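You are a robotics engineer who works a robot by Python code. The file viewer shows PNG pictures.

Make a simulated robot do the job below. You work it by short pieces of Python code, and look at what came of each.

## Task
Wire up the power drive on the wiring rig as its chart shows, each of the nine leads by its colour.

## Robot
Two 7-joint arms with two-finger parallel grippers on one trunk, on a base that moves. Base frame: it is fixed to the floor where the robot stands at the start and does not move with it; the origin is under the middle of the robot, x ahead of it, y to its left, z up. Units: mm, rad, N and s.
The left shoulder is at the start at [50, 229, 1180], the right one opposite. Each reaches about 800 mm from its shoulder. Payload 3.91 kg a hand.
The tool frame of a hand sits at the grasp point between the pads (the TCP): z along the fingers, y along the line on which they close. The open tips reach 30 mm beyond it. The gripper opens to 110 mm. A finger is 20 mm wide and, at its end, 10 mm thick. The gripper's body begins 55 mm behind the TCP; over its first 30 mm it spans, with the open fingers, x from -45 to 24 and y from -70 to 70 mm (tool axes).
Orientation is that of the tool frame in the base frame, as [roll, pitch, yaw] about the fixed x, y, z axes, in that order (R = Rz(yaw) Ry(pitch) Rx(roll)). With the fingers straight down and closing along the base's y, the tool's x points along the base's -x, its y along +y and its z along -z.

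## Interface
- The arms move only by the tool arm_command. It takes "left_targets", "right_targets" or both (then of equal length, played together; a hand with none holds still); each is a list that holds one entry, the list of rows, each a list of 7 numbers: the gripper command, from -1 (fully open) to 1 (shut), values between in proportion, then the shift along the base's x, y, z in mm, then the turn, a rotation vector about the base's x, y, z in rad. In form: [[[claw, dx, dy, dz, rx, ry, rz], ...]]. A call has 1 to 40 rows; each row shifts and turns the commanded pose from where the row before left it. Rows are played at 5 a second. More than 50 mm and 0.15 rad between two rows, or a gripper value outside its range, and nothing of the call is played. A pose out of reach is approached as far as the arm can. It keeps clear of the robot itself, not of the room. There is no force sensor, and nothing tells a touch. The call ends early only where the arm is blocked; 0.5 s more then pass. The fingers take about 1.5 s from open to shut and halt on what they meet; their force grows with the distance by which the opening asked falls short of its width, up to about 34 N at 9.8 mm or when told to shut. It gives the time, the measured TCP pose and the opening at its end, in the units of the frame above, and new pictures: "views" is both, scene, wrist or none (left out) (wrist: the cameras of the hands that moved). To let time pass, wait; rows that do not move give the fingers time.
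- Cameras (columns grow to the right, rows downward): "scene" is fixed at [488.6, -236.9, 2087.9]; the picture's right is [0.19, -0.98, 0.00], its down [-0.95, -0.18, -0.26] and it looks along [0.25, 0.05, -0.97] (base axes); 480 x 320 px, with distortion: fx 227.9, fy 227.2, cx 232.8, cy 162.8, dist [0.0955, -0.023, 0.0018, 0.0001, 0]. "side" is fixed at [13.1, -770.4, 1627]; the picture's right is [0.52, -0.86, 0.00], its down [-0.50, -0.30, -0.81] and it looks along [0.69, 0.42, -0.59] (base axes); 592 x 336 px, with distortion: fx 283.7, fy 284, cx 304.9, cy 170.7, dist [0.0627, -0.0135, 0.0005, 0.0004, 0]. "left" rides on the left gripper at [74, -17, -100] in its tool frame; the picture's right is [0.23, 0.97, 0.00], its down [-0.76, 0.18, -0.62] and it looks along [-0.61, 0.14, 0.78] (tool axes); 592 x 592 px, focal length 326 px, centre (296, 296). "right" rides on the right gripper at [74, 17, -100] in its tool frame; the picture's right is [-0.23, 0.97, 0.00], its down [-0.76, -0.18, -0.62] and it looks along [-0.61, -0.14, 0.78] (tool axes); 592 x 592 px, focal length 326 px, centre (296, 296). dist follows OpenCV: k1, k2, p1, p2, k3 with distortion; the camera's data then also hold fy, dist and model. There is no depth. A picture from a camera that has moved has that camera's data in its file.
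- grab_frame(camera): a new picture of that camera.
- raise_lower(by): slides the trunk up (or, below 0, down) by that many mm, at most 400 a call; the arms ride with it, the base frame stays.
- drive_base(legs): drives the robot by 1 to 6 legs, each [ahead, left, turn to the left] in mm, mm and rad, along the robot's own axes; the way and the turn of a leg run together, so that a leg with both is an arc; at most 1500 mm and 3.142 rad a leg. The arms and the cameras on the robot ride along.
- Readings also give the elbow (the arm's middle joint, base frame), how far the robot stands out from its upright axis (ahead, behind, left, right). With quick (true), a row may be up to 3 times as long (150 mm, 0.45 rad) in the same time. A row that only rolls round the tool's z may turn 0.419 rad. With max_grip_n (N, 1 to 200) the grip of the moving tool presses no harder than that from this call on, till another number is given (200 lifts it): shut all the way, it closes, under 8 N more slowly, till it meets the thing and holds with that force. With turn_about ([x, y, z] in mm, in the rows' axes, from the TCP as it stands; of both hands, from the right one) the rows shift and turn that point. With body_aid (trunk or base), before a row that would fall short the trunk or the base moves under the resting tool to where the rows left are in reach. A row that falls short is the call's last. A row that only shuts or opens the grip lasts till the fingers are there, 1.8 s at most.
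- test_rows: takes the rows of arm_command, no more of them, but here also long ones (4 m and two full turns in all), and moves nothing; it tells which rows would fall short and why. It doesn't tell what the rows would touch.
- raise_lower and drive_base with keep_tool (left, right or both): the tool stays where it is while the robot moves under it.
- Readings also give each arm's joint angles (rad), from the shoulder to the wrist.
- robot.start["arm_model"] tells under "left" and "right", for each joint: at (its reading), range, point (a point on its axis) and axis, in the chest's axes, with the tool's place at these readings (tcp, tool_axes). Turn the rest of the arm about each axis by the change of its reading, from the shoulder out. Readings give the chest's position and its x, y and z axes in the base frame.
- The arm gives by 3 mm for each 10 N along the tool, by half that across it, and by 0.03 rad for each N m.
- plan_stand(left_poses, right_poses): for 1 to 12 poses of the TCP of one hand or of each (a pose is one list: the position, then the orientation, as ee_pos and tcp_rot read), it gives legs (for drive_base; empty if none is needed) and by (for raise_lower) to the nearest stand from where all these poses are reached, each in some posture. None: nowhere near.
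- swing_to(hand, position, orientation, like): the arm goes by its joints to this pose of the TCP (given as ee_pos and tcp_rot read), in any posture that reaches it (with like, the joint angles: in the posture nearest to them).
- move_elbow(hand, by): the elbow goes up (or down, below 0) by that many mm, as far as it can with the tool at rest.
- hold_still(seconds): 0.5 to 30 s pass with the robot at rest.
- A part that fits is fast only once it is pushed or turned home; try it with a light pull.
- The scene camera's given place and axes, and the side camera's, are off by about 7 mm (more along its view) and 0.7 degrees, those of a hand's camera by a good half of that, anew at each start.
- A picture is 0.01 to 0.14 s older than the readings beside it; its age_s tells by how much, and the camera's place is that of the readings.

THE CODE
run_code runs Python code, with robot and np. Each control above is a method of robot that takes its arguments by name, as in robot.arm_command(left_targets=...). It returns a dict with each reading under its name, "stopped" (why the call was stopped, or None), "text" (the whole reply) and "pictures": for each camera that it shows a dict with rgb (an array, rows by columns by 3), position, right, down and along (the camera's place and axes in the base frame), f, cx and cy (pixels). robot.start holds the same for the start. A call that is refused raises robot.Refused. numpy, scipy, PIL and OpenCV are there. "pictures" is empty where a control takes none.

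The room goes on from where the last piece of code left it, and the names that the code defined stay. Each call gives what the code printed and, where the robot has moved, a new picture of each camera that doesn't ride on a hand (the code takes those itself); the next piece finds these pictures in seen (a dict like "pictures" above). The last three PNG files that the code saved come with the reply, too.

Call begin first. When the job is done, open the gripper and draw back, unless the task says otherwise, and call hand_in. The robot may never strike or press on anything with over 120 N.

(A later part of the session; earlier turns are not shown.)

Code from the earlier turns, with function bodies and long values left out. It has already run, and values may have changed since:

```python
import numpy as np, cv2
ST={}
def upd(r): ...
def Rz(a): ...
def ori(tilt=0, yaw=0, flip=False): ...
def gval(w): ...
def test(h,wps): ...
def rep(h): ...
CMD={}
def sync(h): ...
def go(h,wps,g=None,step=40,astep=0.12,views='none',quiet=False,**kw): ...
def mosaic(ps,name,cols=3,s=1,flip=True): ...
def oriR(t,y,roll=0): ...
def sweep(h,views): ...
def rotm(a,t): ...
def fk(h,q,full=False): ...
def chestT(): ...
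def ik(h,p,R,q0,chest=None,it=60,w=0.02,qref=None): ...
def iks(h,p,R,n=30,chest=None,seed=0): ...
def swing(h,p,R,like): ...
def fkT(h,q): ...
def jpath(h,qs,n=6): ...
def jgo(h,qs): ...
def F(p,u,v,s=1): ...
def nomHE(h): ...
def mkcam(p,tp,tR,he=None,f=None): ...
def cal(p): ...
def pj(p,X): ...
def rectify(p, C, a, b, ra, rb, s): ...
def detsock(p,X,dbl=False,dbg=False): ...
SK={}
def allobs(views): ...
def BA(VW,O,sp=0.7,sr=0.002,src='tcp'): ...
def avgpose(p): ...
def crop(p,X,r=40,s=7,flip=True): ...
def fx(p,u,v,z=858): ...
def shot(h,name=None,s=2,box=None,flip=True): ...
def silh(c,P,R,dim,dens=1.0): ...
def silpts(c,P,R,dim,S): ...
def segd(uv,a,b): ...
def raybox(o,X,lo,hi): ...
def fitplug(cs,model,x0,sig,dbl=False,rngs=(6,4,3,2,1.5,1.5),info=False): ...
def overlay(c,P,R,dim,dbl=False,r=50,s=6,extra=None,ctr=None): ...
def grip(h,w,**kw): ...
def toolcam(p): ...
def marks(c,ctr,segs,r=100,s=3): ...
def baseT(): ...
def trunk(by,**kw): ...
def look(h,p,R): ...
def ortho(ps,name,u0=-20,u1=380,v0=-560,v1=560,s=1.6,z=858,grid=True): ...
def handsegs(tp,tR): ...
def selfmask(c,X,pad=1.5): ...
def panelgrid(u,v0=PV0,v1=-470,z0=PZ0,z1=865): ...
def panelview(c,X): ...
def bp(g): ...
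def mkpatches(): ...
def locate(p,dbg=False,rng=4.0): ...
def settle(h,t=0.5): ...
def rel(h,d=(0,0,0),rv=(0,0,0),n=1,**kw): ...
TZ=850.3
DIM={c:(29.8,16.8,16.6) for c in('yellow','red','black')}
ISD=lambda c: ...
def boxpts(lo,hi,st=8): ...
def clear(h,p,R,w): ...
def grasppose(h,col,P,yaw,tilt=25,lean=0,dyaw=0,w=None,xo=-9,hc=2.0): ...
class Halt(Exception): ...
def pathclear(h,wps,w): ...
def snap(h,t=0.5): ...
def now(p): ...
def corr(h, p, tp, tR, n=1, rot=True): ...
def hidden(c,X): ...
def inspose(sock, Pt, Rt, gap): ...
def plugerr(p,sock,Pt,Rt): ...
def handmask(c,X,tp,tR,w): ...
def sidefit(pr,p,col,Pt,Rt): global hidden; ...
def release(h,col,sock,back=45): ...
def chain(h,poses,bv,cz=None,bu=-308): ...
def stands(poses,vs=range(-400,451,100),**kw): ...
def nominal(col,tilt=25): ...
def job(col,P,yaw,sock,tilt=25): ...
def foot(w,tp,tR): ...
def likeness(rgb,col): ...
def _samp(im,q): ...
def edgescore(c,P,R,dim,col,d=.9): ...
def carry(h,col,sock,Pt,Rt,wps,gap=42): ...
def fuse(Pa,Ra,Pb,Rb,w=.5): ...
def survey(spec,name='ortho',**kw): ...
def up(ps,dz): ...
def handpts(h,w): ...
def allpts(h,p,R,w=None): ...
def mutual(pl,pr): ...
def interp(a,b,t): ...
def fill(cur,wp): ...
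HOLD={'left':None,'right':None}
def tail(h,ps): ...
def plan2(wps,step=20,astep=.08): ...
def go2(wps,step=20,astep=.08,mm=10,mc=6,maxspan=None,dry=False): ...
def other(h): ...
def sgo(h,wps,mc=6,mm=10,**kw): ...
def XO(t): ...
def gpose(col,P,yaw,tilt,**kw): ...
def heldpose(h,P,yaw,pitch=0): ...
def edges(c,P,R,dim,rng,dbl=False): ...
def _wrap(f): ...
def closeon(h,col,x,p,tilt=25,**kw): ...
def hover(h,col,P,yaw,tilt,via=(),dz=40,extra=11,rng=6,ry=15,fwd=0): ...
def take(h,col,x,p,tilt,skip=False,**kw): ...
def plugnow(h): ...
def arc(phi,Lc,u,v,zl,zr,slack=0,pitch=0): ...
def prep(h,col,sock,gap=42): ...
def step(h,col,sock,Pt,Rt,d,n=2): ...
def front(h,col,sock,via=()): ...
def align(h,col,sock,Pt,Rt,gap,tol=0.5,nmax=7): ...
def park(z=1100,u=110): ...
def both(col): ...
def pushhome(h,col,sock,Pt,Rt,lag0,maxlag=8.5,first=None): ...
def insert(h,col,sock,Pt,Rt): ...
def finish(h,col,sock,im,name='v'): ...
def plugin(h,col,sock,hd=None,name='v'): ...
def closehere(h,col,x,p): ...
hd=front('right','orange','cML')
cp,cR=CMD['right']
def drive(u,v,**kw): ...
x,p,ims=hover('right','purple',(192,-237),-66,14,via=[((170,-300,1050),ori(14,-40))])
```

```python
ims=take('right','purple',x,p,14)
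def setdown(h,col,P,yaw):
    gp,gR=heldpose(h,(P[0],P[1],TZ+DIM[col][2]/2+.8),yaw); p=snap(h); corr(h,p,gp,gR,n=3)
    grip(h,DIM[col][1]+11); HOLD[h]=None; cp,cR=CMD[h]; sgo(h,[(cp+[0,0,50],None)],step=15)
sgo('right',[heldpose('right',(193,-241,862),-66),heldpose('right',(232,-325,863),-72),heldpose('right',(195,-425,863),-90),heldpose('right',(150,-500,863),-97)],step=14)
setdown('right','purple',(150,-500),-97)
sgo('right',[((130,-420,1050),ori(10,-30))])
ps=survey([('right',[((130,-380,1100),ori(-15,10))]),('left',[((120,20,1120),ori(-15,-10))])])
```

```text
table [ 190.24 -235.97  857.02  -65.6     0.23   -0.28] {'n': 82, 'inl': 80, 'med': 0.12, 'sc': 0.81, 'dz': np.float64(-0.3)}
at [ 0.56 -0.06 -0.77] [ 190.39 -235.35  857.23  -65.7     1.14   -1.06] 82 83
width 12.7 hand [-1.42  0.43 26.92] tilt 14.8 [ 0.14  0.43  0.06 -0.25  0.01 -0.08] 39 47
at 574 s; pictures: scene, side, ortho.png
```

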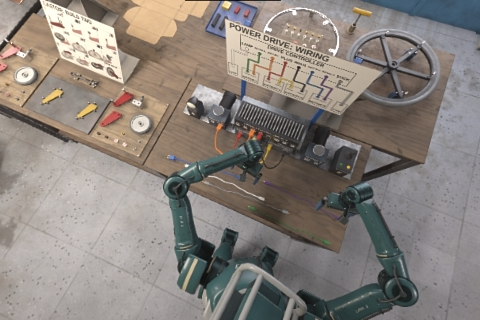

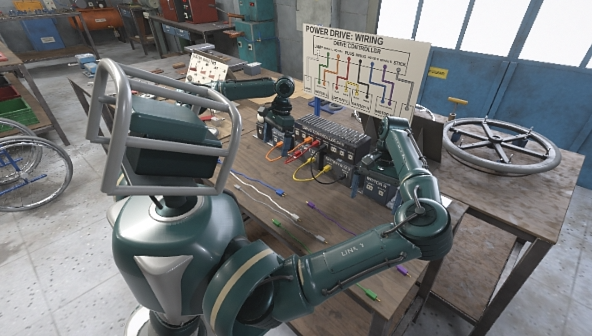

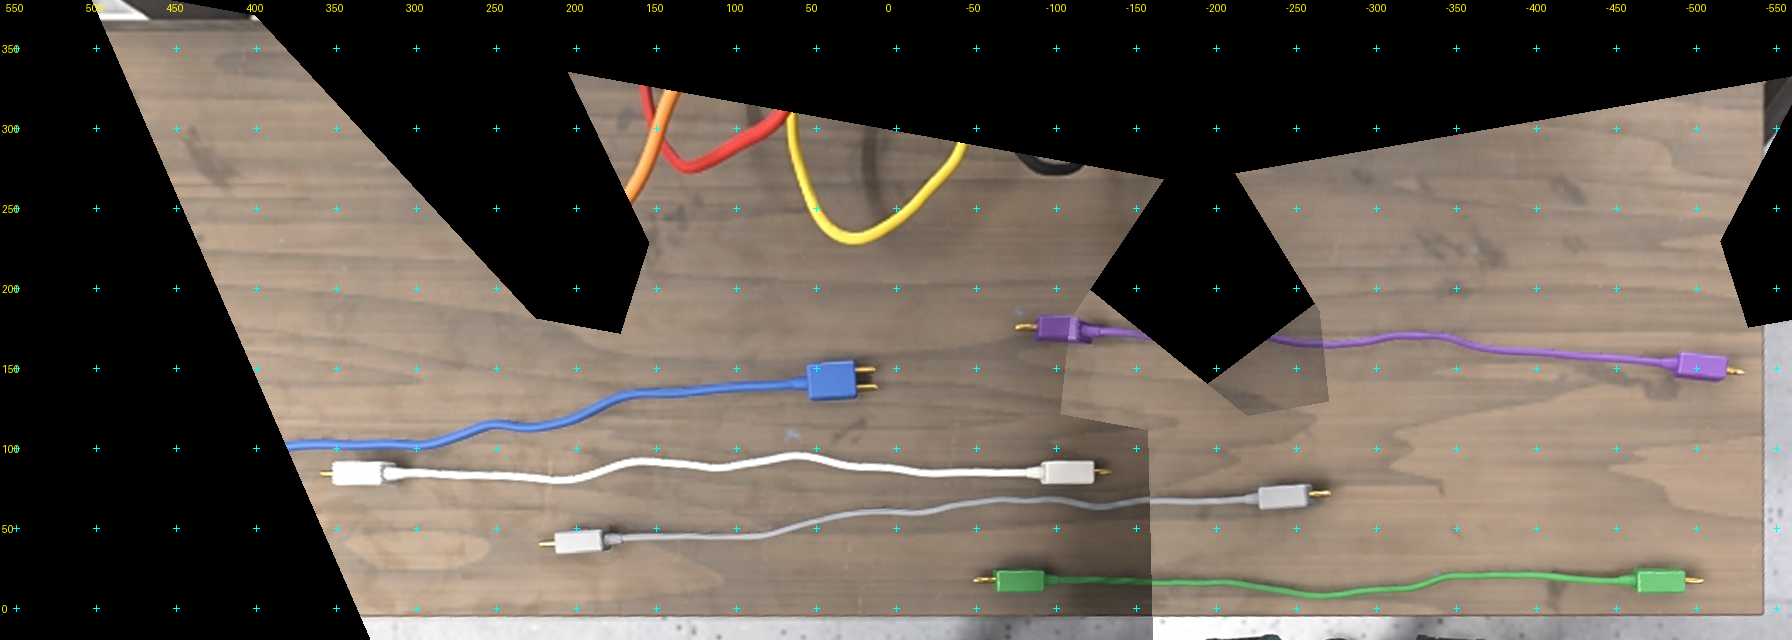

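```python
def best_stand(col,L,R,tl,tr,extraL=(),extraR=()):
    out=[]; vc=(L[1]+R[1])/2
    for bu in(-310,-350,-390,-430,-470,-510):
        for bv in np.round(vc+np.array([-80,-40,0,40,80])):
            a=chain('left',[gpose(col,L,L[2],tl),up(gpose(col,L,L[2],tl),110)]+list(extraL),bv,bu=bu); b=chain('right',[gpose(col,R,R[2],tr),up(gpose(col,R,R[2],tr),110)]+list(extraR),bv,bu=bu)
            out.append((min(a,b),bu,float(bv),a,b))
    out.sort(reverse=True); print(out[:5]); return out[0][1:3]
b=best_stand('blue',(94,438,98),(142,40,-87),14,25)
park(); drive(*b)
x,p,ims=hover('left','blue',(94,438),98,14,via=[((110,460,1050),ori(14,50))]); mosaic(ims,'v'); rep('left')
```

```text
[(0.25, -350, 159.0, 0.25, 0.26), (0.24, -350, 199.0, 0.24, 0.25), (0.24, -470, 319.0, 0.25, 0.24), (0.23, -390, 239.0, 0.27, 0.23), (0.23, -390, 199.0, 0.28, 0.23)]
{'mutual': 289.4, 'rig': (209.2, 'box', 'ctl', 'left'), 'low': 218.0, 'span': 0.0, 'n': 5}
base (array([-355.07,  154.2 ]), -0.009000000000000008) 578.6
blue [ 93.25 438.55 857.93  98.08  -0.83  -0.32] {'n': 86, 'inl': 78, 'med': 0.11, 'sc': 0.72, 'dz': np.float64(0.1)}
left T [ 94.86 431.78 924.4 ] z [-0.04  0.24 -0.97] y [-0.99 -0.14  0.  ] w 33.3 q [ 1.95  0.82 -2.13  1.83  1.64 -1.45  2.65] elb [ -87.  596. 1203.]
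at 584 s; pictures: scene, side, v.png
```

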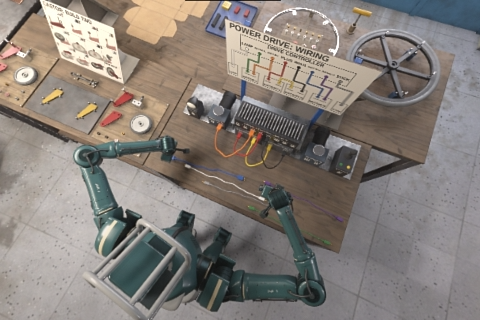

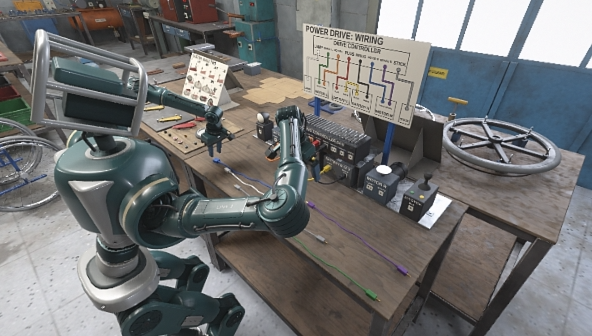

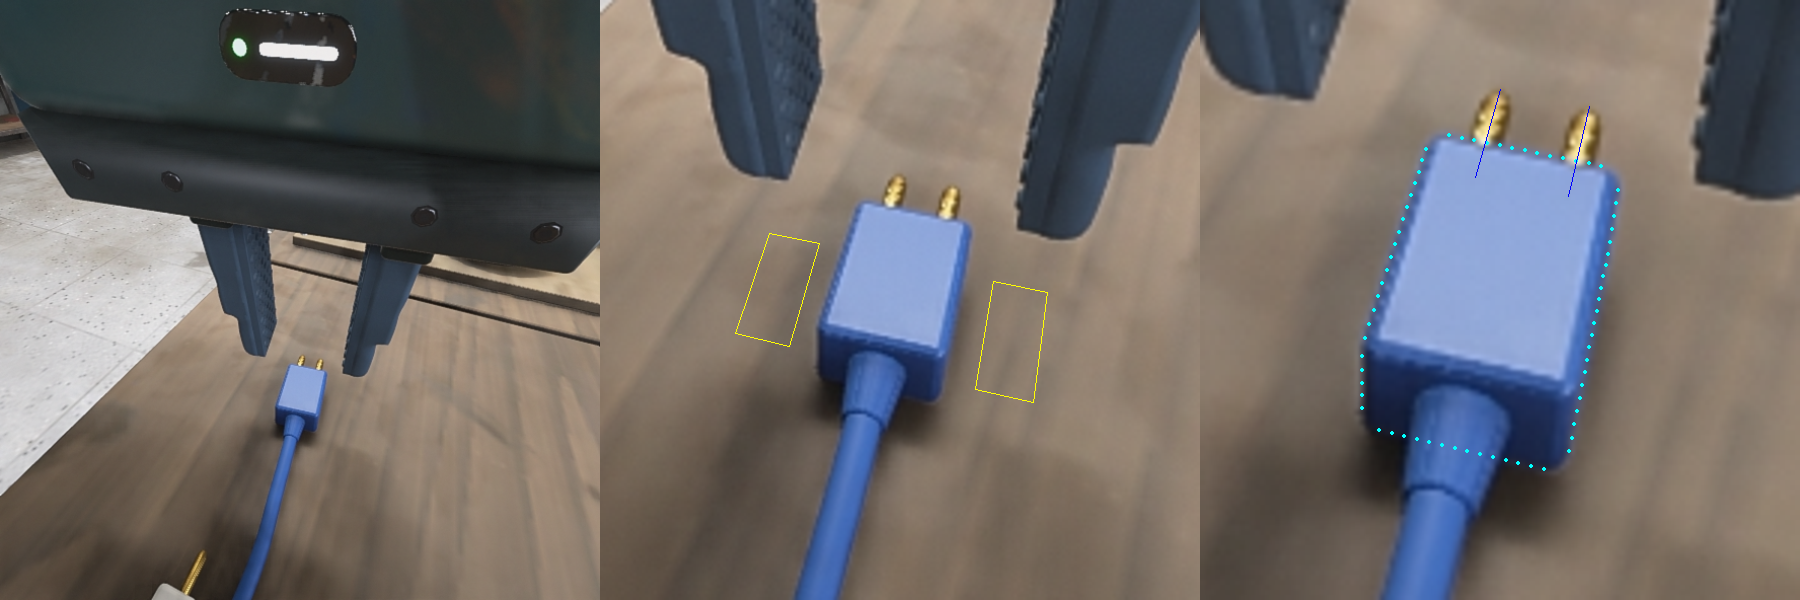

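```python
ims=take('left','blue',x,p,14)
x,p,ims2=hover('right','blue',(142,40),-87,25,via=[((120,-20,1060),ori(20,-60))]); mosaic(ims+ims2,'v',cols=5,s=.6); rep('right')
```

```text
table [ 92.96 438.28 857.69  98.41   0.13   0.7 ] {'n': 92, 'inl': 88, 'med': 0.12, 'sc': 0.67, 'dz': np.float64(-0.1)}
at [ 0.53 -0.72  0.19] [ 92.9  437.69 857.54  98.68   0.51   1.59] 86 93
width 20.9 hand [-2.09  0.14 27.85] tilt 14.1 [-0.08  0.14 -0.06 -0.02 -0.01  0.14] 52 58
blue [141.27  40.81 857.62 -87.25   0.46  -3.09] {'n': 87, 'inl': 78, 'med': 0.19, 'sc': 0.84, 'dz': np.float64(-0.6)}
right T [140.9   53.18 923.9 ] z [ 0.02 -0.42 -0.91] y [ 1.    0.06 -0.  ] w 33.4 q [ 1.84  0.18 -2.06  1.43  1.71 -1.57  2.67] elb [  -4. -112. 1204.]
at 595 s; pictures: scene, side, v.png
```

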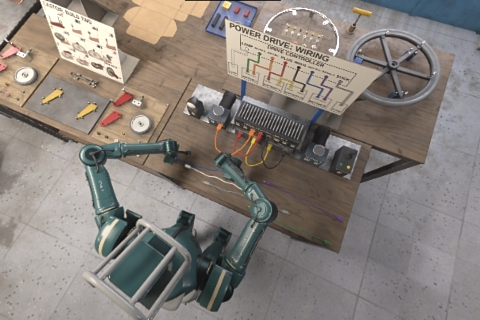

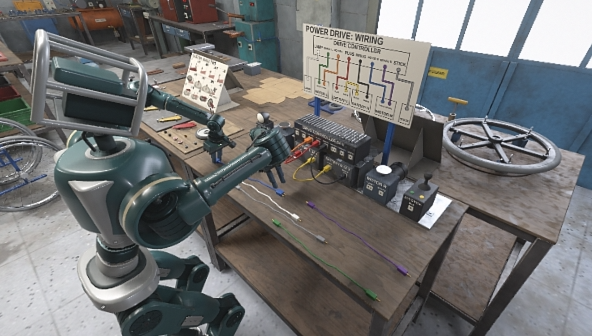

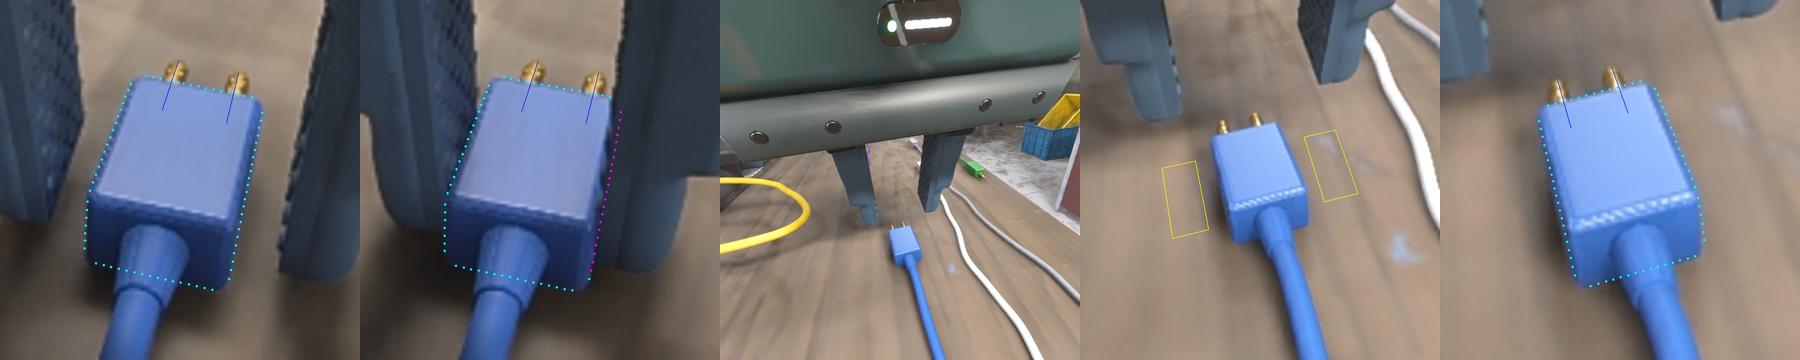

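```python
ims=take('right','blue',x,p,25)
def lift(col,Lc,hi,u=100,dv=0):
    (Pl,yl),(Pr,yr)=plugnow('left'),plugnow('right'); vc=(Pl[1]+Pr[1])/2; bv=baseT()[0][1]; u0=(Pl[0]+Pr[0])/2
    print(Pl,yl,Pr,yr,np.linalg.norm(tail('left',CMD['left'])-tail('right',CMD['right'])))
    z=lambda a,d:(a+d,a) if hi=='left' else (a,a+d)
    wps=[((CMD['left'][0]+[0,-1.5,60],None),(CMD['right'][0]+[0,1.5,60],None)),arc(15,Lc,(u0+u)/2,vc,*z(980,10),5,4),arc(45,Lc,u,(vc+bv)/2,*z(1015,20),5,4),arc(90,Lc,u,bv,*z(1045,20),15)]
    go2(wps,astep=.09,maxspan=Lc+3); return both(col)
mosaic(ims+lift('blue',351,'left'),'v',cols=6,s=.5)
drive(-307,-150); print(plugnow('left'),plugnow('right'))
```

```text
table [141.86  39.76 857.55 -86.58   0.    -0.65] {'n': 74, 'inl': 64, 'med': 0.18, 'sc': 0.64, 'dz': np.float64(-0.2)}
at [ 0.11 -0.21  0.88] [141.61  39.34 857.13 -87.14   0.    -1.44] 62 86
width 20.6 hand [-0.02  0.1  30.36] tilt 24.8 [-0.05  0.1  -0.08 -0.1  -0.05  0.26] 45 48
[ 94.97 437.17 857.9 ] 98.64383351730729 [141.06  37.5  856.04] -86.59785668031066 352.3776790974302
{'mutual': 89.5, 'rig': (87.5, 'rail', 'table', 'right'), 'low': 16.8, 'span': 351.6, 'n': 24}
left [ 0.14  0.15  0.03 -0.08  0.06  0.14] 53 58 20.9
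right [ 0.05  0.25 -0.02  0.04  0.05 -0.08] 48 58 20.6
base (array([-303.46, -144.47]), -0.01100000000000001) 610.2
(array([ 174.23,  -47.31, 1063.11]), np.float64(-0.32643310875788717)) (array([ 171.78, -252.99, 1045.29]), np.float64(-0.40294584613484935))
at 610 s; pictures: scene, side, v.png
```

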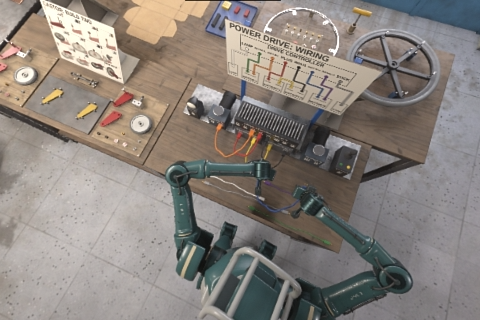

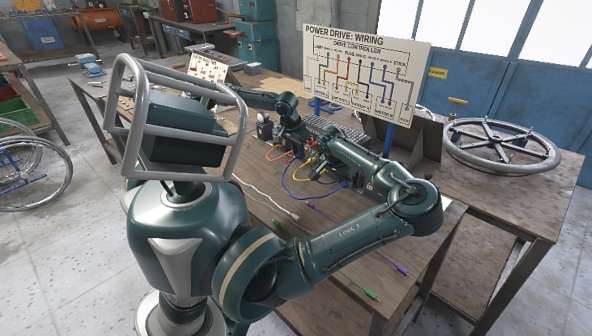

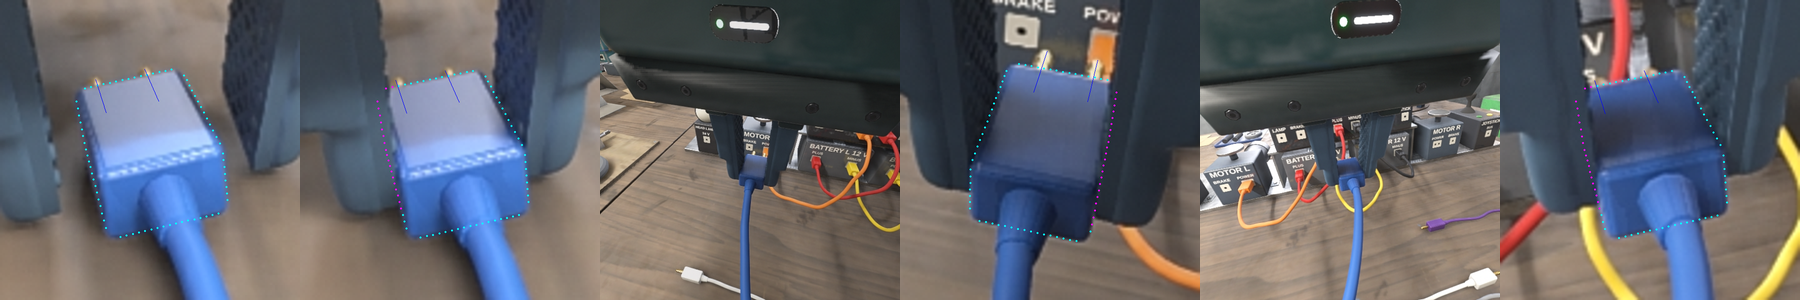

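```python
def stage(col,lo,slo,shi,span):
    hi=other(lo); sg=1 if lo=='left' else -1; vl,vh=SK[slo][1],SK[shi][1]
    a={lo:heldpose(lo,(265,vl+3*sg,965),0),hi:heldpose(hi,(290,vh+4*sg,1050),0)}; b={lo:inspose(slo,*HOLD[lo],42),hi:heldpose(hi,(300,vh+4*sg,1035),0)}
    go2([(a['left'],a['right']),(b['left'],b['right'])],maxspan=span); rep(lo)
    t=test(lo,[inspose(slo,*HOLD[lo],-9)])['text']; print(t[:200],clear(lo,*inspose(slo,*HOLD[lo],0),ST[lo+'_width']))
    hd,p,ims=prep(lo,col,slo); mosaic(ims,'v',cols=2,s=1.1); return hd
hd=stage('blue','right','mRp','cMR',260)
```

```text
{'mutual': 73.3, 'rig': (48.0, 'fing', 'mR', 'right'), 'low': 57.9, 'span': 220.8, 'n': 11}
right T [ 293.31 -242.61  940.7 ] z [ 0.42 -0.   -0.91] y [0. 1. 0.] w 20.6 q [ 1.76  0.38 -1.9   1.42  1.39 -1.12  1.12] elb [  34. -476. 1176.]
every row is in reach ([(6.0, 'fing', 'mR'), (23.6, 'fing', 'mRd')], 57.9)
hand [-0.02  0.16  0.05  0.19  0.   -0.01] 46 55 {'gap': 41.88, 'tip': array([-0.95,  1.81]), 'front': array([-0.95,  1.81]), 'rpy': array([ 0.2,  0. , -0. ])} 44 20.6
at 613 s; pictures: scene, side, v.png
```

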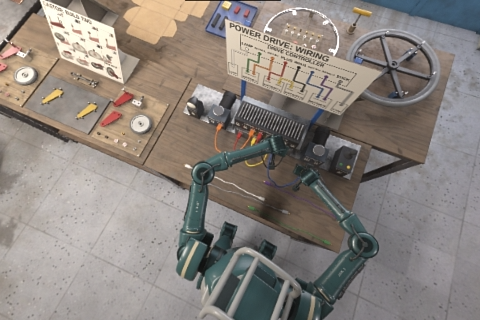

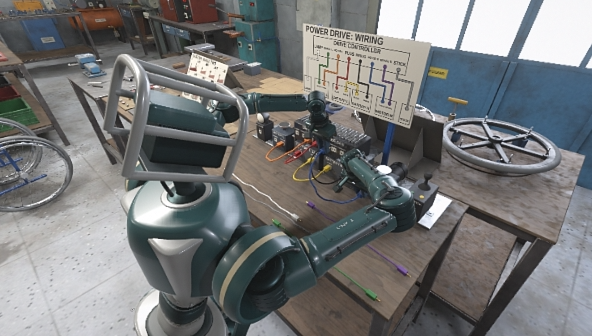

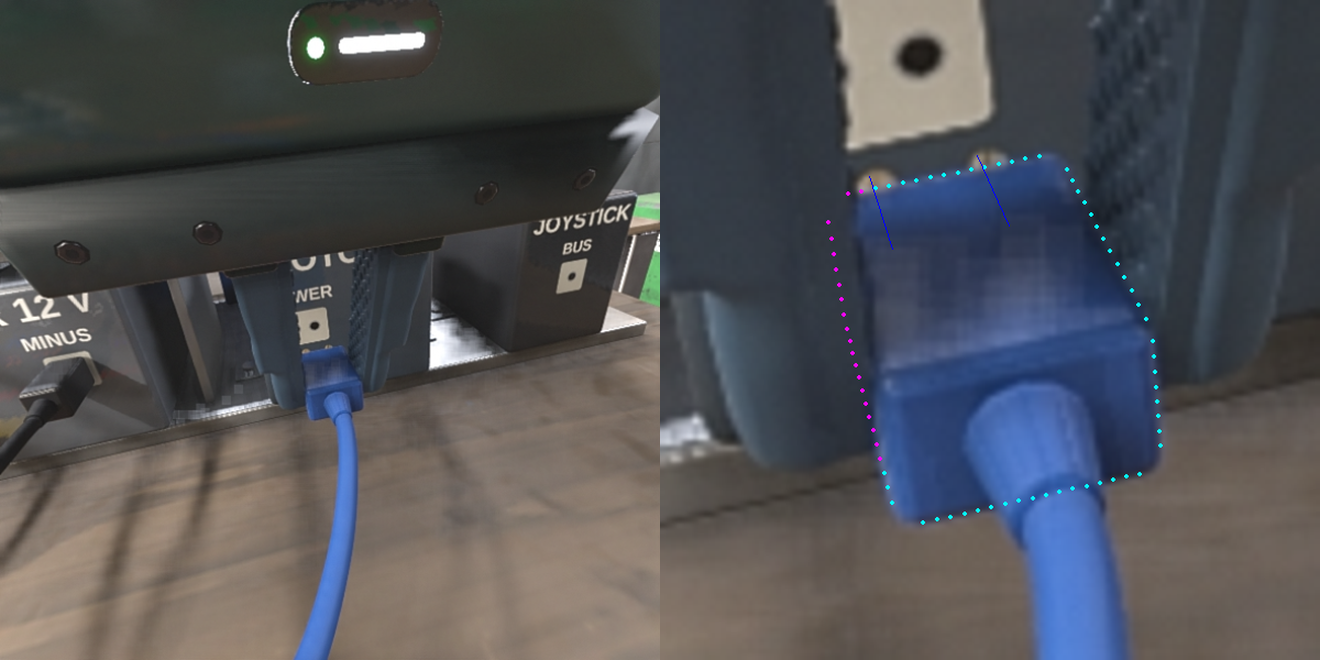

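```python
plugin('right','blue','mRp',HOLD['right'],'v0')
cp,cR=CMD['right']; sgo('right',[(cp+[-30,-50,50],None),((200,-420,1080),ori(15,0))])
hd=front('left','blue','cMR')
```

```text
gap 41.83 [-1.19  1.84] [ 0.1  0.  -0. ] 44
   gap 17.05 [-0.44 -1.33] [ 0. -0. -0.] 51
   gap 17.38 [ 0.41 -0.35] [ 0.  -0.1 -0. ] 53
  6.5 gap  10.46 tip [ 0.98 -0.32] rpy [-0.   0.1 -0.1] slip [0.01 0.06 0.28] lag [ 0.7 -0.4  0.8] n 56
  4.0 gap   6.15 tip [ 0.43 -0.32] rpy [-0.1 -0.  -0.1] slip [0.02 0.01 0.4 ] lag [ 1.  -0.9  0.8] n 60
  4.0 gap   4.55 tip [ 0.4  -0.32] rpy [-0.1  0.3 -0.1] slip [ 0.02 -0.02  0.35] lag [-1.3 -0.9  1. ] n 56
  2.0 gap   3.96 tip [ 0.41 -0.33] rpy [-0.2  0.4 -0.1] slip [-0.03 -0.01  0.3 ] lag [-2.7 -0.8  1.1] n 55
  2.0 gap   3.10 tip [ 0.4  -0.35] rpy [-0.1  0.6 -0.1] slip [ 0.   -0.02  0.32] lag [-3.7 -0.9  1.2] n 55
  2.0 gap  -0.82 tip [ 0.34 -0.37] rpy [-0.1  0.5 -0.1] slip [0.04 0.04 0.29] lag [-1.9 -0.9  1.1] n 51
  2.0 gap  -0.87 tip [ 0.35 -0.4 ] rpy [-0.2  0.7 -0. ] slip [ 0.02 -0.03  0.29] lag [-3.7 -0.9  1.2] n 56
 -5.4 gap  -0.92 tip [ 0.35 -0.29] rpy [-0.1 -0.1 -0.1] slip [-0.02  0.04  0.25] lag [ 1.4 -0.9  0.7] n 52
pull: moved -0.05 at -1.1
  1.4 gap  -0.90 tip [ 0.34 -0.33] rpy [-0.1  0.1 -0. ] slip [-0.02  0.05  0.25] lag [-0.  -1.   0.9] n 51
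seated [ 0.61  0.46 -0.09 -0.04  0.63 -0.29] 85 89
after [ 0.42  0.42 -0.07 -0.01  0.78 -0.63] 76 76
left T [ 302.78  -53.02 1035.2 ] z [ 0.24  0.   -0.97] y [0. 1. 0.] w 20.9 q [ 1.88  0.3  -1.81  1.15  1.72 -1.39  0.84] elb [  40.  153. 1215.]
hand [ 0.07  0.12  0.05 -0.25  0.01  0.03] 37 42 {'gap': 35.4, 'tip': array([ 0.77, -0.25]), 'front': array([ 0.75, -0.26]), 'rpy': array([-0.3, -0. ,  0.1])} 132 20.9
at 633 s; pictures: scene, side, v0.png, v.png
```

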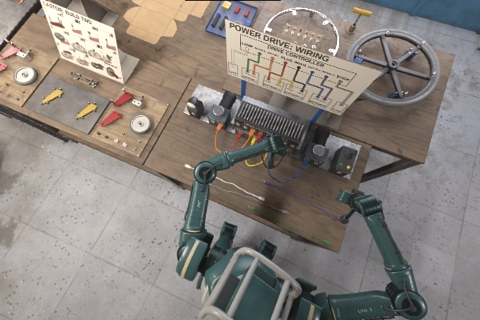

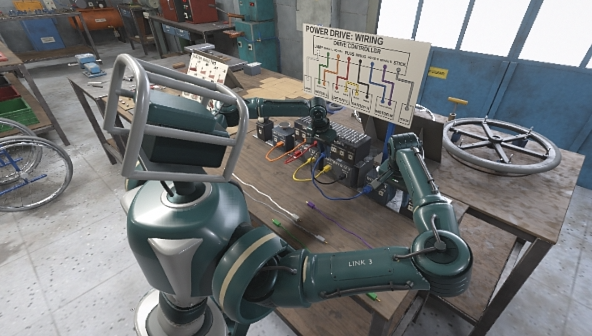

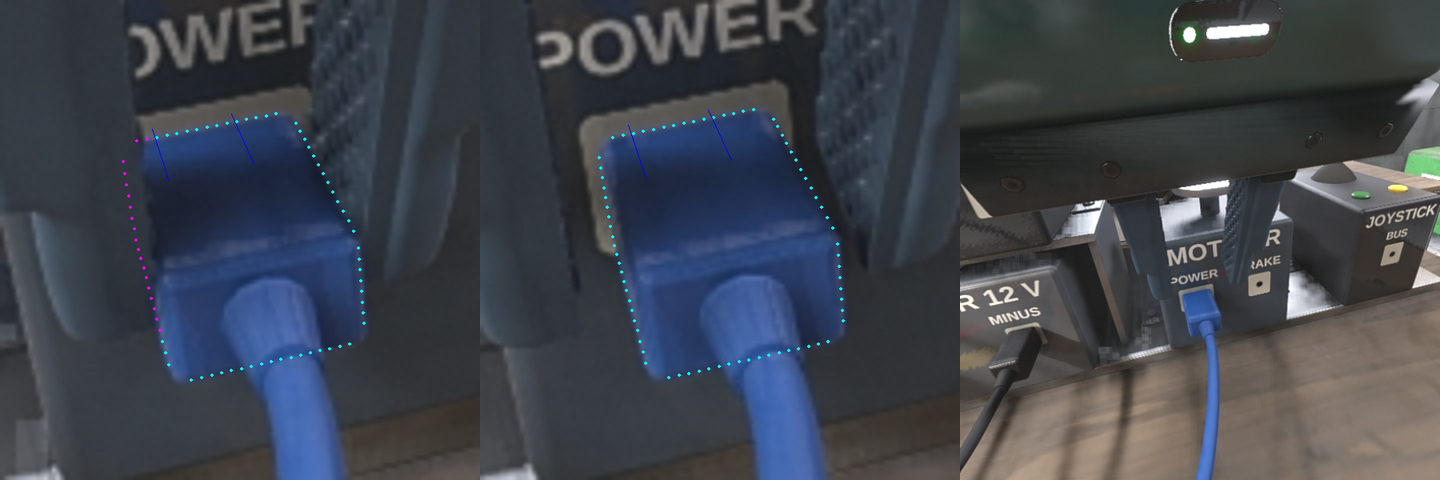

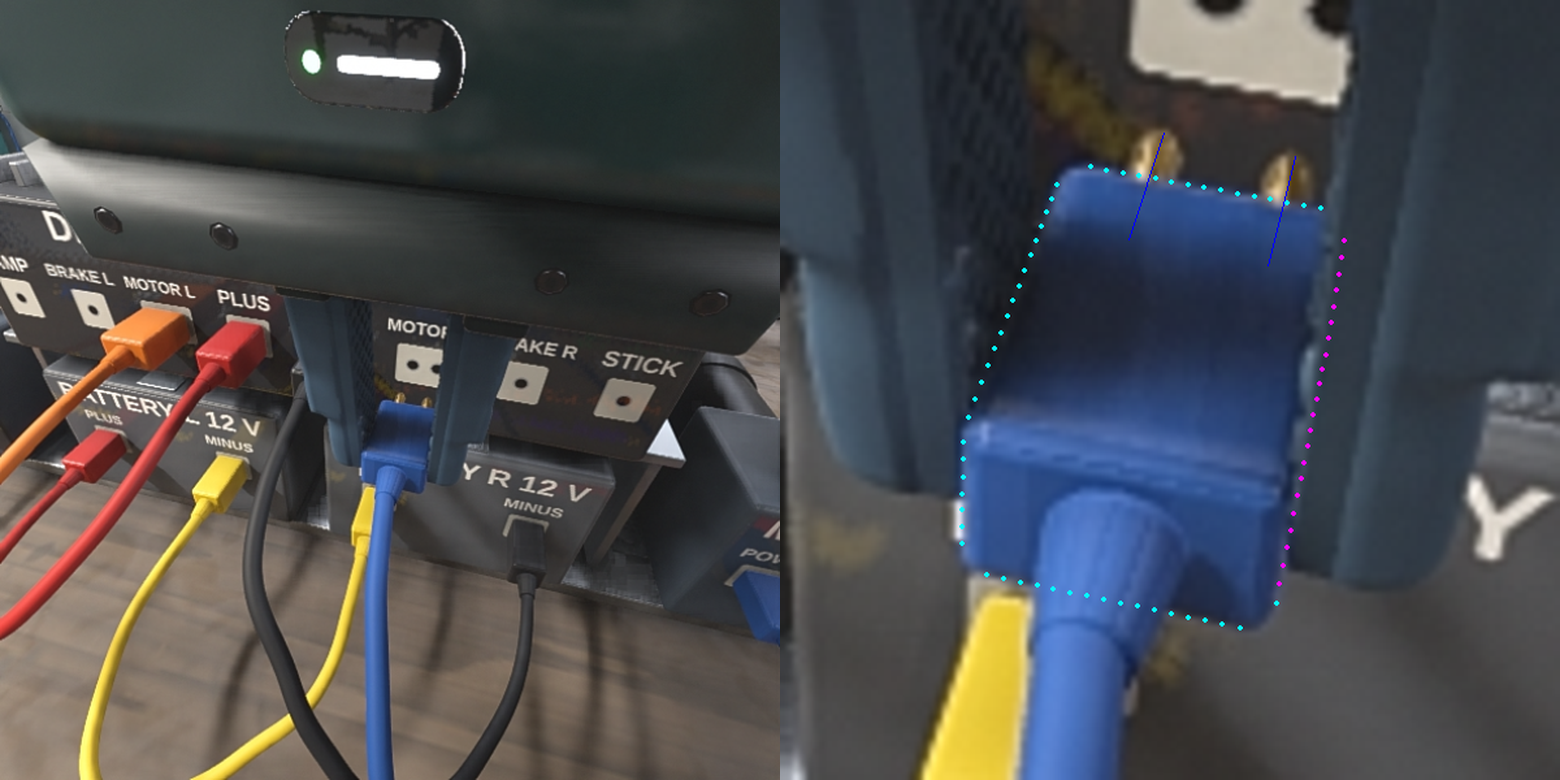

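```python
plugin('left','blue','cMR',HOLD['left'],'v0')
cp,cR=CMD['left']; sgo('left',[(cp+[-40,0,30],None)])
ps=survey([('left',[((150,-60,1140),ori(-10,-10)),((100,200,1100),ori(-15,-10))]),('right',[((150,-250,1130),ori(-10,10)),((100,-420,1100),ori(-15,10))])])
```

```text
gap 35.52 [ 0.55 -0.31] [-0.1 -0.   0.1] 132
   gap 17.52 [-0.37  0.31] [-0.1 -0.   0.1] 206
  6.5 gap  11.61 tip [0.79 0.41] rpy [-0.1  0.1 -0. ] slip [ 0.29 -0.17  0.33] lag [-1.3  1.4  0.2] n 206
  4.0 gap   9.40 tip [0.21 0.05] rpy [-0.1  0.4 -0.1] slip [ 0.33 -0.14  0.38] lag [-2.9  0.9  0. ] n 233
  4.0 gap   6.10 tip [0.19 0.04] rpy [-0.   0.5 -0. ] slip [ 0.26 -0.17  0.31] lag [-3.6  0.7  0.1] n 223
  2.0 gap   5.05 tip [0.19 0.02] rpy [-0.   0.6 -0. ] slip [ 0.27 -0.18  0.34] lag [-4.5  0.8  0.1] n 235
  2.0 gap   4.12 tip [0.16 0.03] rpy [ 0.   0.8 -0. ] slip [ 0.28 -0.2   0.39] lag [-5.5  0.7  0.2] n 252
  2.0 gap   0.34 tip [0.16 0.02] rpy [-0.1  0.8 -0.1] slip [ 0.2  -0.14  0.36] lag [-3.7  0.8  0.2] n 243
  2.0 gap   0.03 tip [0.16 0.01] rpy [-0.   0.9 -0.1] slip [ 0.23 -0.14  0.34] lag [-5.3  0.8  0.3] n 241
  2.0 gap   0.01 tip [ 0.15 -0.03] rpy [ 0.   1.1 -0. ] slip [ 0.21 -0.15  0.35] lag [-7.2  0.7  0.4] n 241
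 -8.0 gap   0.03 tip [0.18 0.09] rpy [-0.2 -0.2 -0. ] slip [ 0.21 -0.13  0.37] lag [ 0.1  0.8 -0.3] n 253
pull: moved 0.02 at -0.9
  1.2 gap   0.04 tip [0.18 0.09] rpy [-0.2 -0.1 -0. ] slip [ 0.22 -0.15  0.38] lag [-1.   0.8 -0.3] n 252
seated [ 0.07  0.36 -0.02  0.12  0.86 -0.33] 69 86
after [-0.02  0.38 -0.02 -0.73  0.6  -0.35] 77 78
at 662 s; pictures: scene, side, v0.png, ortho.png
```

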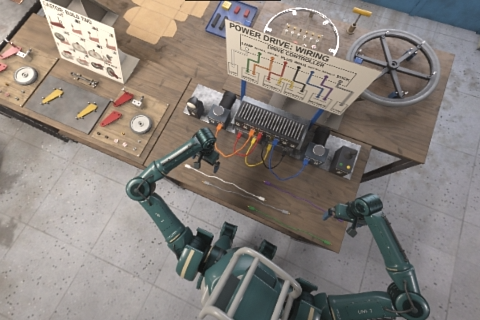

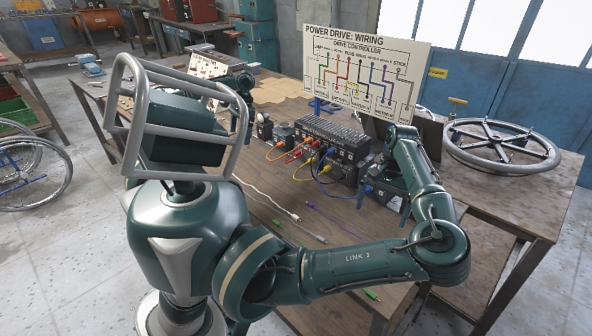

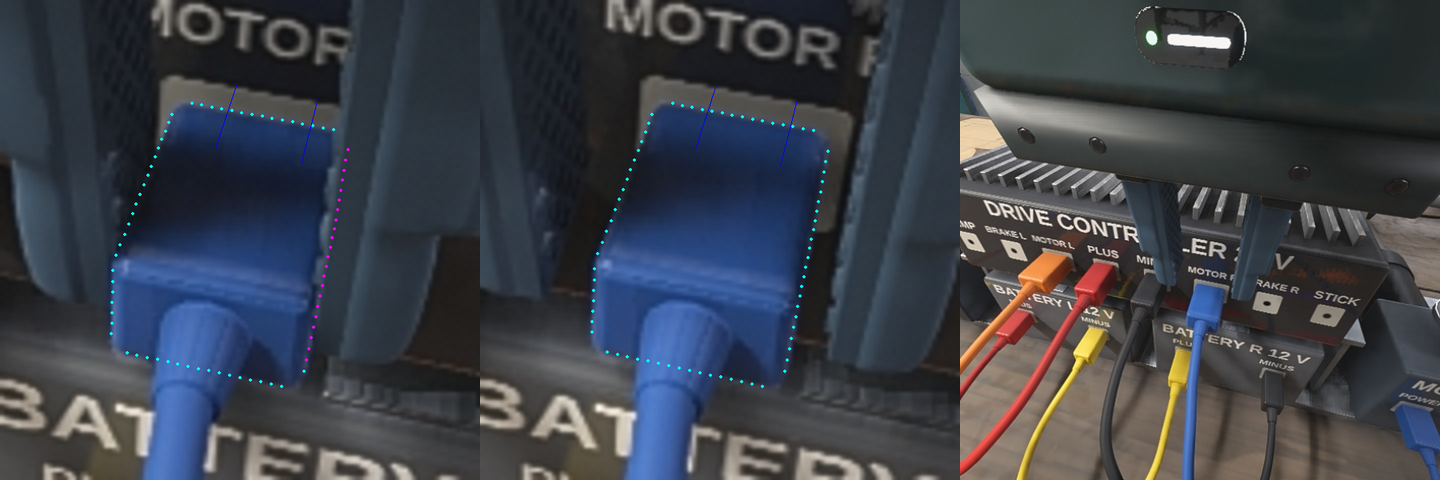

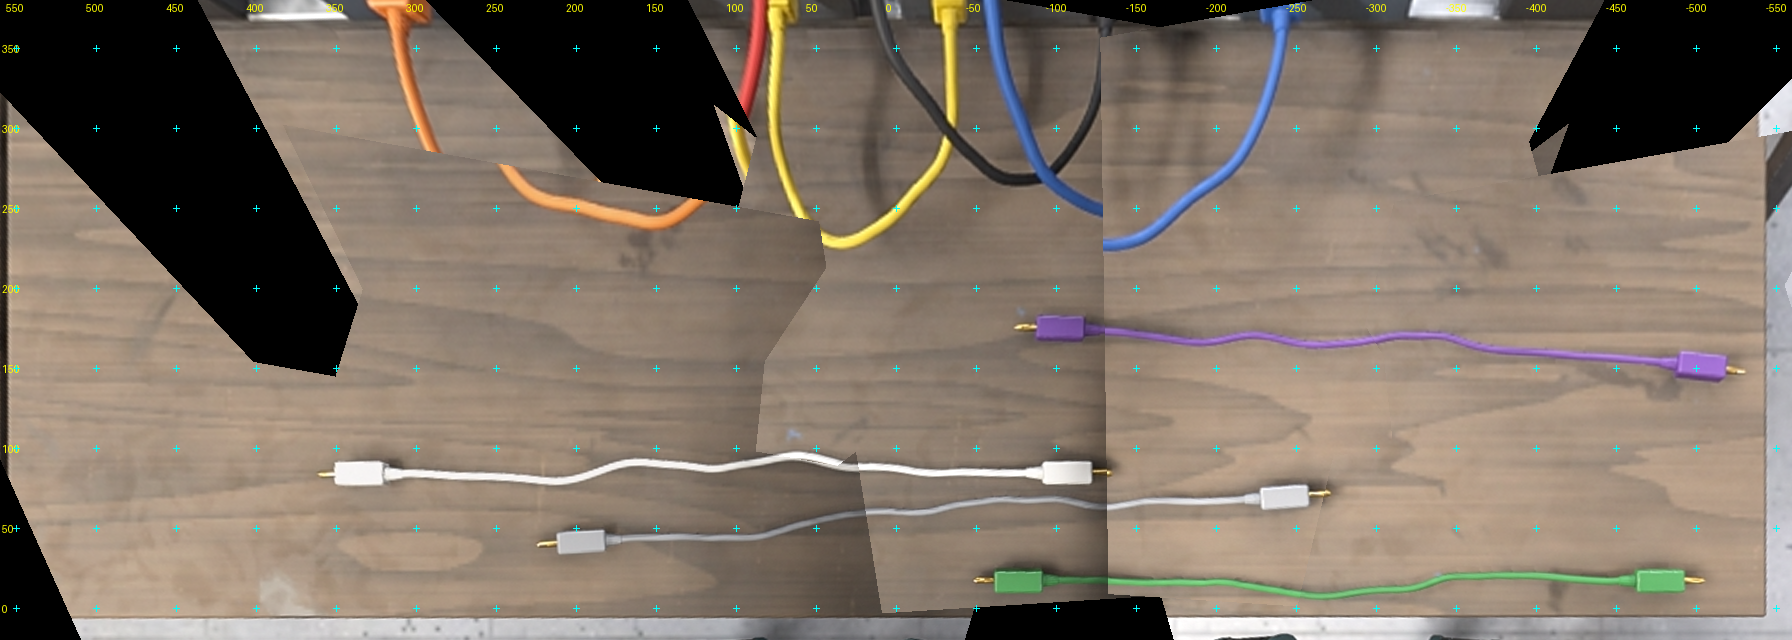

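```python
b=best_stand('purple',(165,-262,88),(151,-503,-95),14,25,extraR=[up(gpose('purple',(135,-665),-92,25),5)])
park(); drive(*b)
x,p,ims=hover('right','purple',(151,-503),-95,25,via=[((140,-560,1050),ori(20,-50))]); mosaic(ims,'v'); rep('right')
```

```text
[(0.24, -350, -342.0, 0.31, 0.24), (0.24, -350, -382.0, 0.31, 0.24), (0.23, -350, -302.0, 0.3, 0.23), (0.22, -350, -422.0, 0.31, 0.22), (0.21, -390, -302.0, 0.26, 0.21)]
{'mutual': 437.9, 'rig': (218.4, 'box', 'ctl', 'left'), 'low': 218.0, 'span': 0.0, 'n': 5}
base (array([-349.06, -350.03]), -0.016000000000000014) 665.6
purple [ 150.93 -502.23  857.59  -97.      1.27    0.38] {'n': 75, 'inl': 75, 'med': 0.08, 'sc': 0.84, 'dz': np.float64(0.1)}
right T [ 152.6  -490.23  923.8 ] z [-0.03 -0.42 -0.91] y [ 1.   -0.08  0.  ] w 25.2 q [ 1.79  0.27 -2.02  1.41  1.67 -1.63  2.71] elb [  -5. -641. 1191.]
at 671 s; pictures: scene, side, v.png
```

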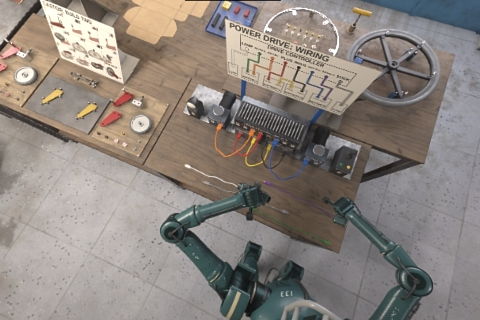

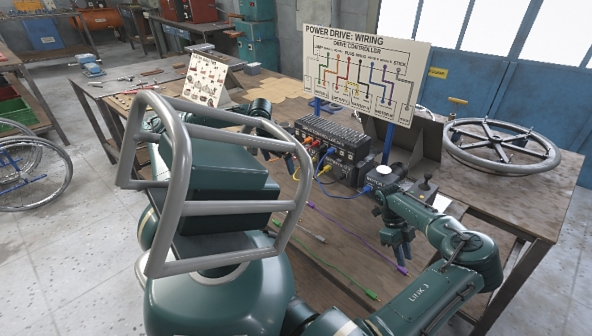

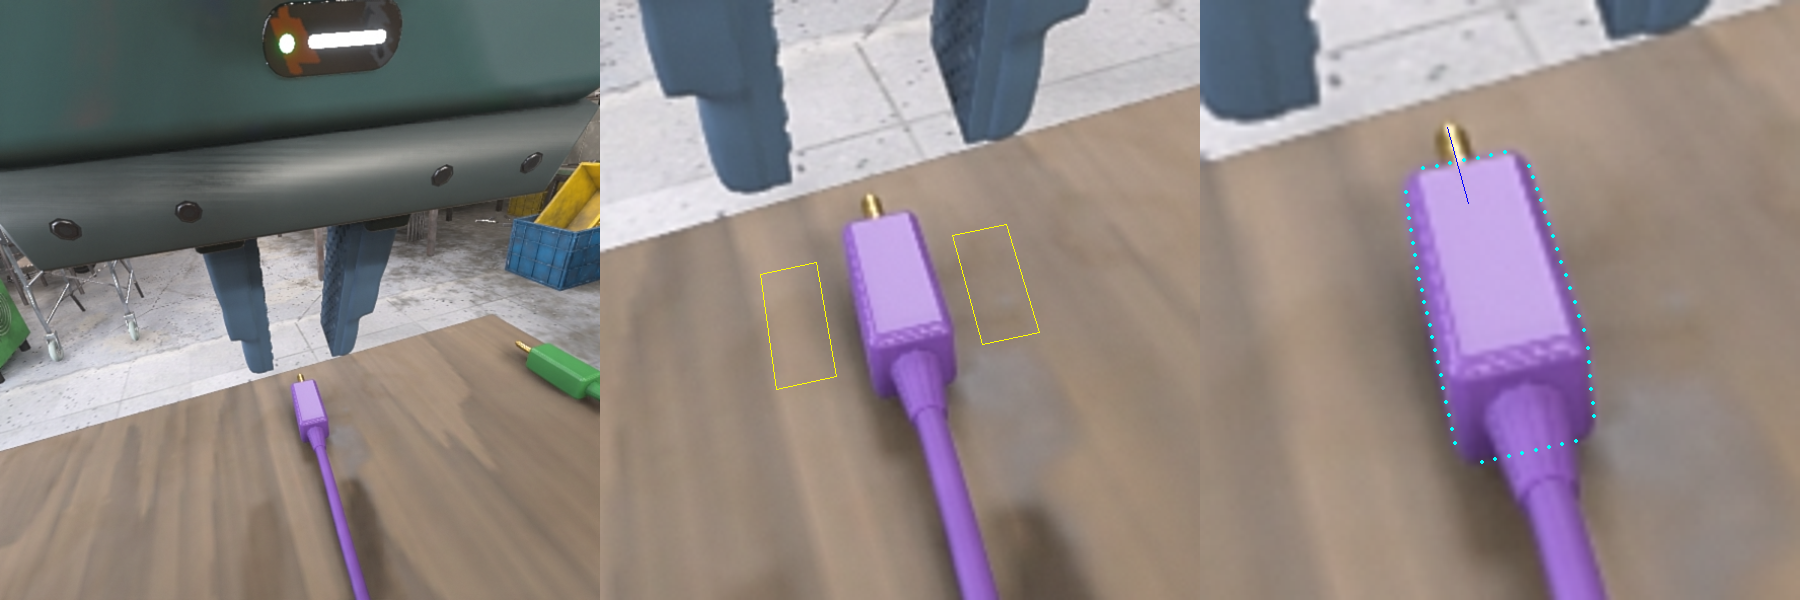

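```python
ims=take('right','purple',x,p,25)
sgo('right',[heldpose('right',(150,-506,863),-97),heldpose('right',(130,-665,865),-94)],step=14)
x,p,ims2=hover('left','purple',(168,-265),87,14,via=[((140,-240,1070),ori(14,55))],rng=9); mosaic(ims+ims2,'v',cols=5,s=.6); rep('left')
```

```text
table [ 149.99 -502.33  857.3   -97.07    0.87   -0.49] {'n': 75, 'inl': 75, 'med': 0.15, 'sc': 0.77, 'dz': np.float64(-0.2)}
at [0.31 0.28 0.7 ] [ 150.75 -501.5   857.24  -97.2     1.22   -0.46] 75 75
width 13.0 hand [ 0.48  0.33 29.73] tilt 25.5 [ 0.01  0.33 -0.01  0.09  0.02  0.08] 44 45
purple [ 164.25 -266.54  857.33   84.78    0.86   -0.06] {'n': 78, 'inl': 78, 'med': 0.08, 'sc': 0.75, 'dz': np.float64(-0.1)}
left T [ 168.8  -271.44  927.1 ] z [ 0.01  0.24 -0.97] y [-1.    0.05  0.  ] w 24.6 q [ 1.87  0.15 -2.12  1.32  1.87 -1.4   2.57] elb [  -1.  -92. 1213.]
at 685 s; pictures: scene, side, v.png
```

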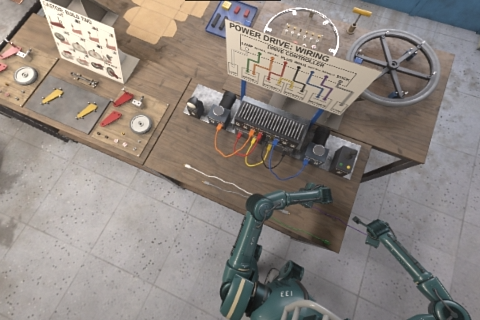

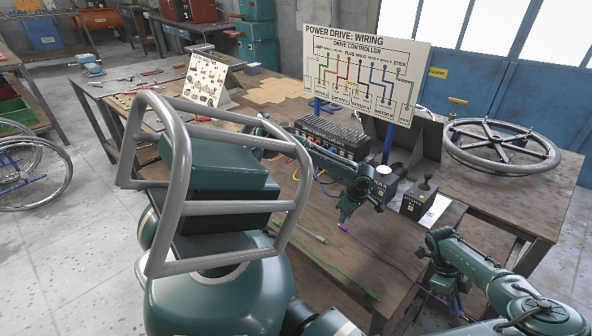

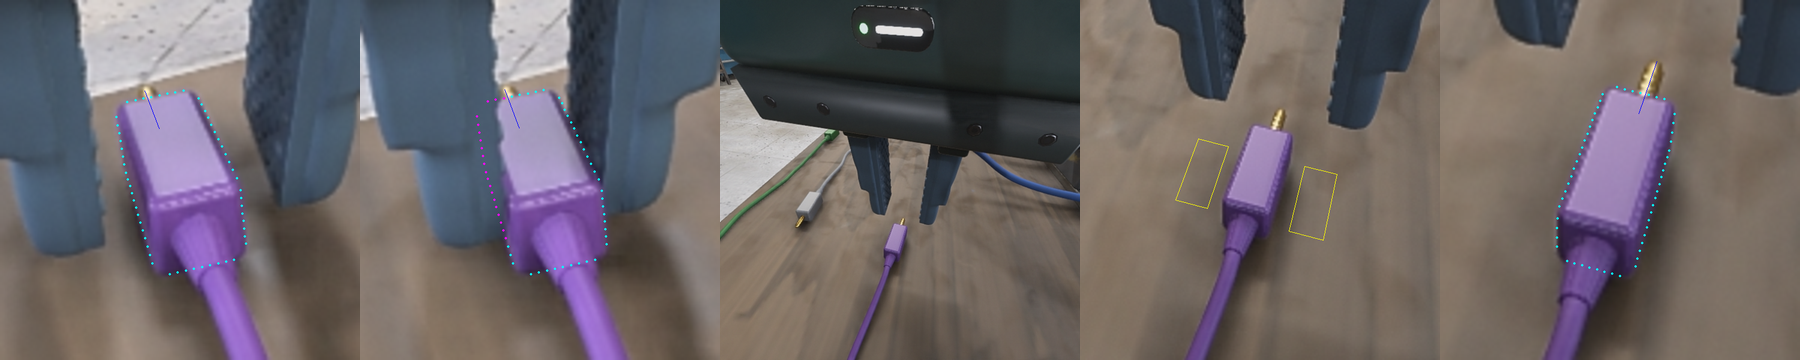

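```python
ims=take('left','purple',x,p,14)
mosaic(ims+lift('purple',351,'left'),'v0',cols=6,s=.5)
drive(-307,-195); print(plugnow('left'),plugnow('right'))
hd=stage('purple','right','mRb','cBR',270)
```

```text
table [ 163.76 -266.47  857.6    85.27    0.91    1.02] {'n': 81, 'inl': 71, 'med': 0.18, 'sc': 0.67, 'dz': np.float64(0.1)}
at [0.42 0.43 0.27] [ 164.08 -266.05  857.71   84.89    0.75    1.35] 66 80
width 12.9 hand [-1.87  0.31 27.64] tilt 14.4 [-0.06  0.31  0.01  0.01 -0.03  0.  ] 41 41
[ 163.63 -267.87  856.31] 85.03335509087466 [ 130. -665.  865.] -94.0 348.6552954703637
{'mutual': 89.3, 'rig': (94.7, 'rail', 'table', 'left'), 'low': 15.8, 'span': 347.9, 'n': 24}
left [-0.01  0.08 -0.    0.02 -0.01  0.09] 34 34 12.9
right [ 0.13 -0.01  0.13 -0.02  0.01 -0.19] 35 38 13.0
base (array([-307.38, -194.05]), 0.007000000000000006) 700.2
(array([ 163.26,  -83.55, 1065.69]), np.float64(1.0219941011928286)) (array([ 169.47, -292.87, 1045.41]), np.float64(1.0393917877623626))
{'mutual': 81.2, 'rig': (47.4, 'fing', 'mR', 'right'), 'low': 57.5, 'span': 227.5, 'n': 11}
right T [ 290.2  -290.68  938.2 ] z [ 0.43  0.   -0.9 ] y [-0.  1.  0.] w 13.0 q [ 1.76  0.41 -1.92  1.44  1.38 -1.1   1.13] elb [  33. -525. 1179.]
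every row is in reach ([(5.4, 'fing', 'mR'), (22.9, 'fing', 'mRd')], 57.5)
hand [ 0.07 -0.03  0.1   0.05  0.01 -0.13] 31 33 {'gap': 44.2, 'tip': array([ 0.7, -0.3]), 'front': array([ 0.69, -0.3 ]), 'rpy': array([0.2, 0. , 0. ])} 19 13.0
at 703 s; pictures: scene, side, v0.png, v.png
```

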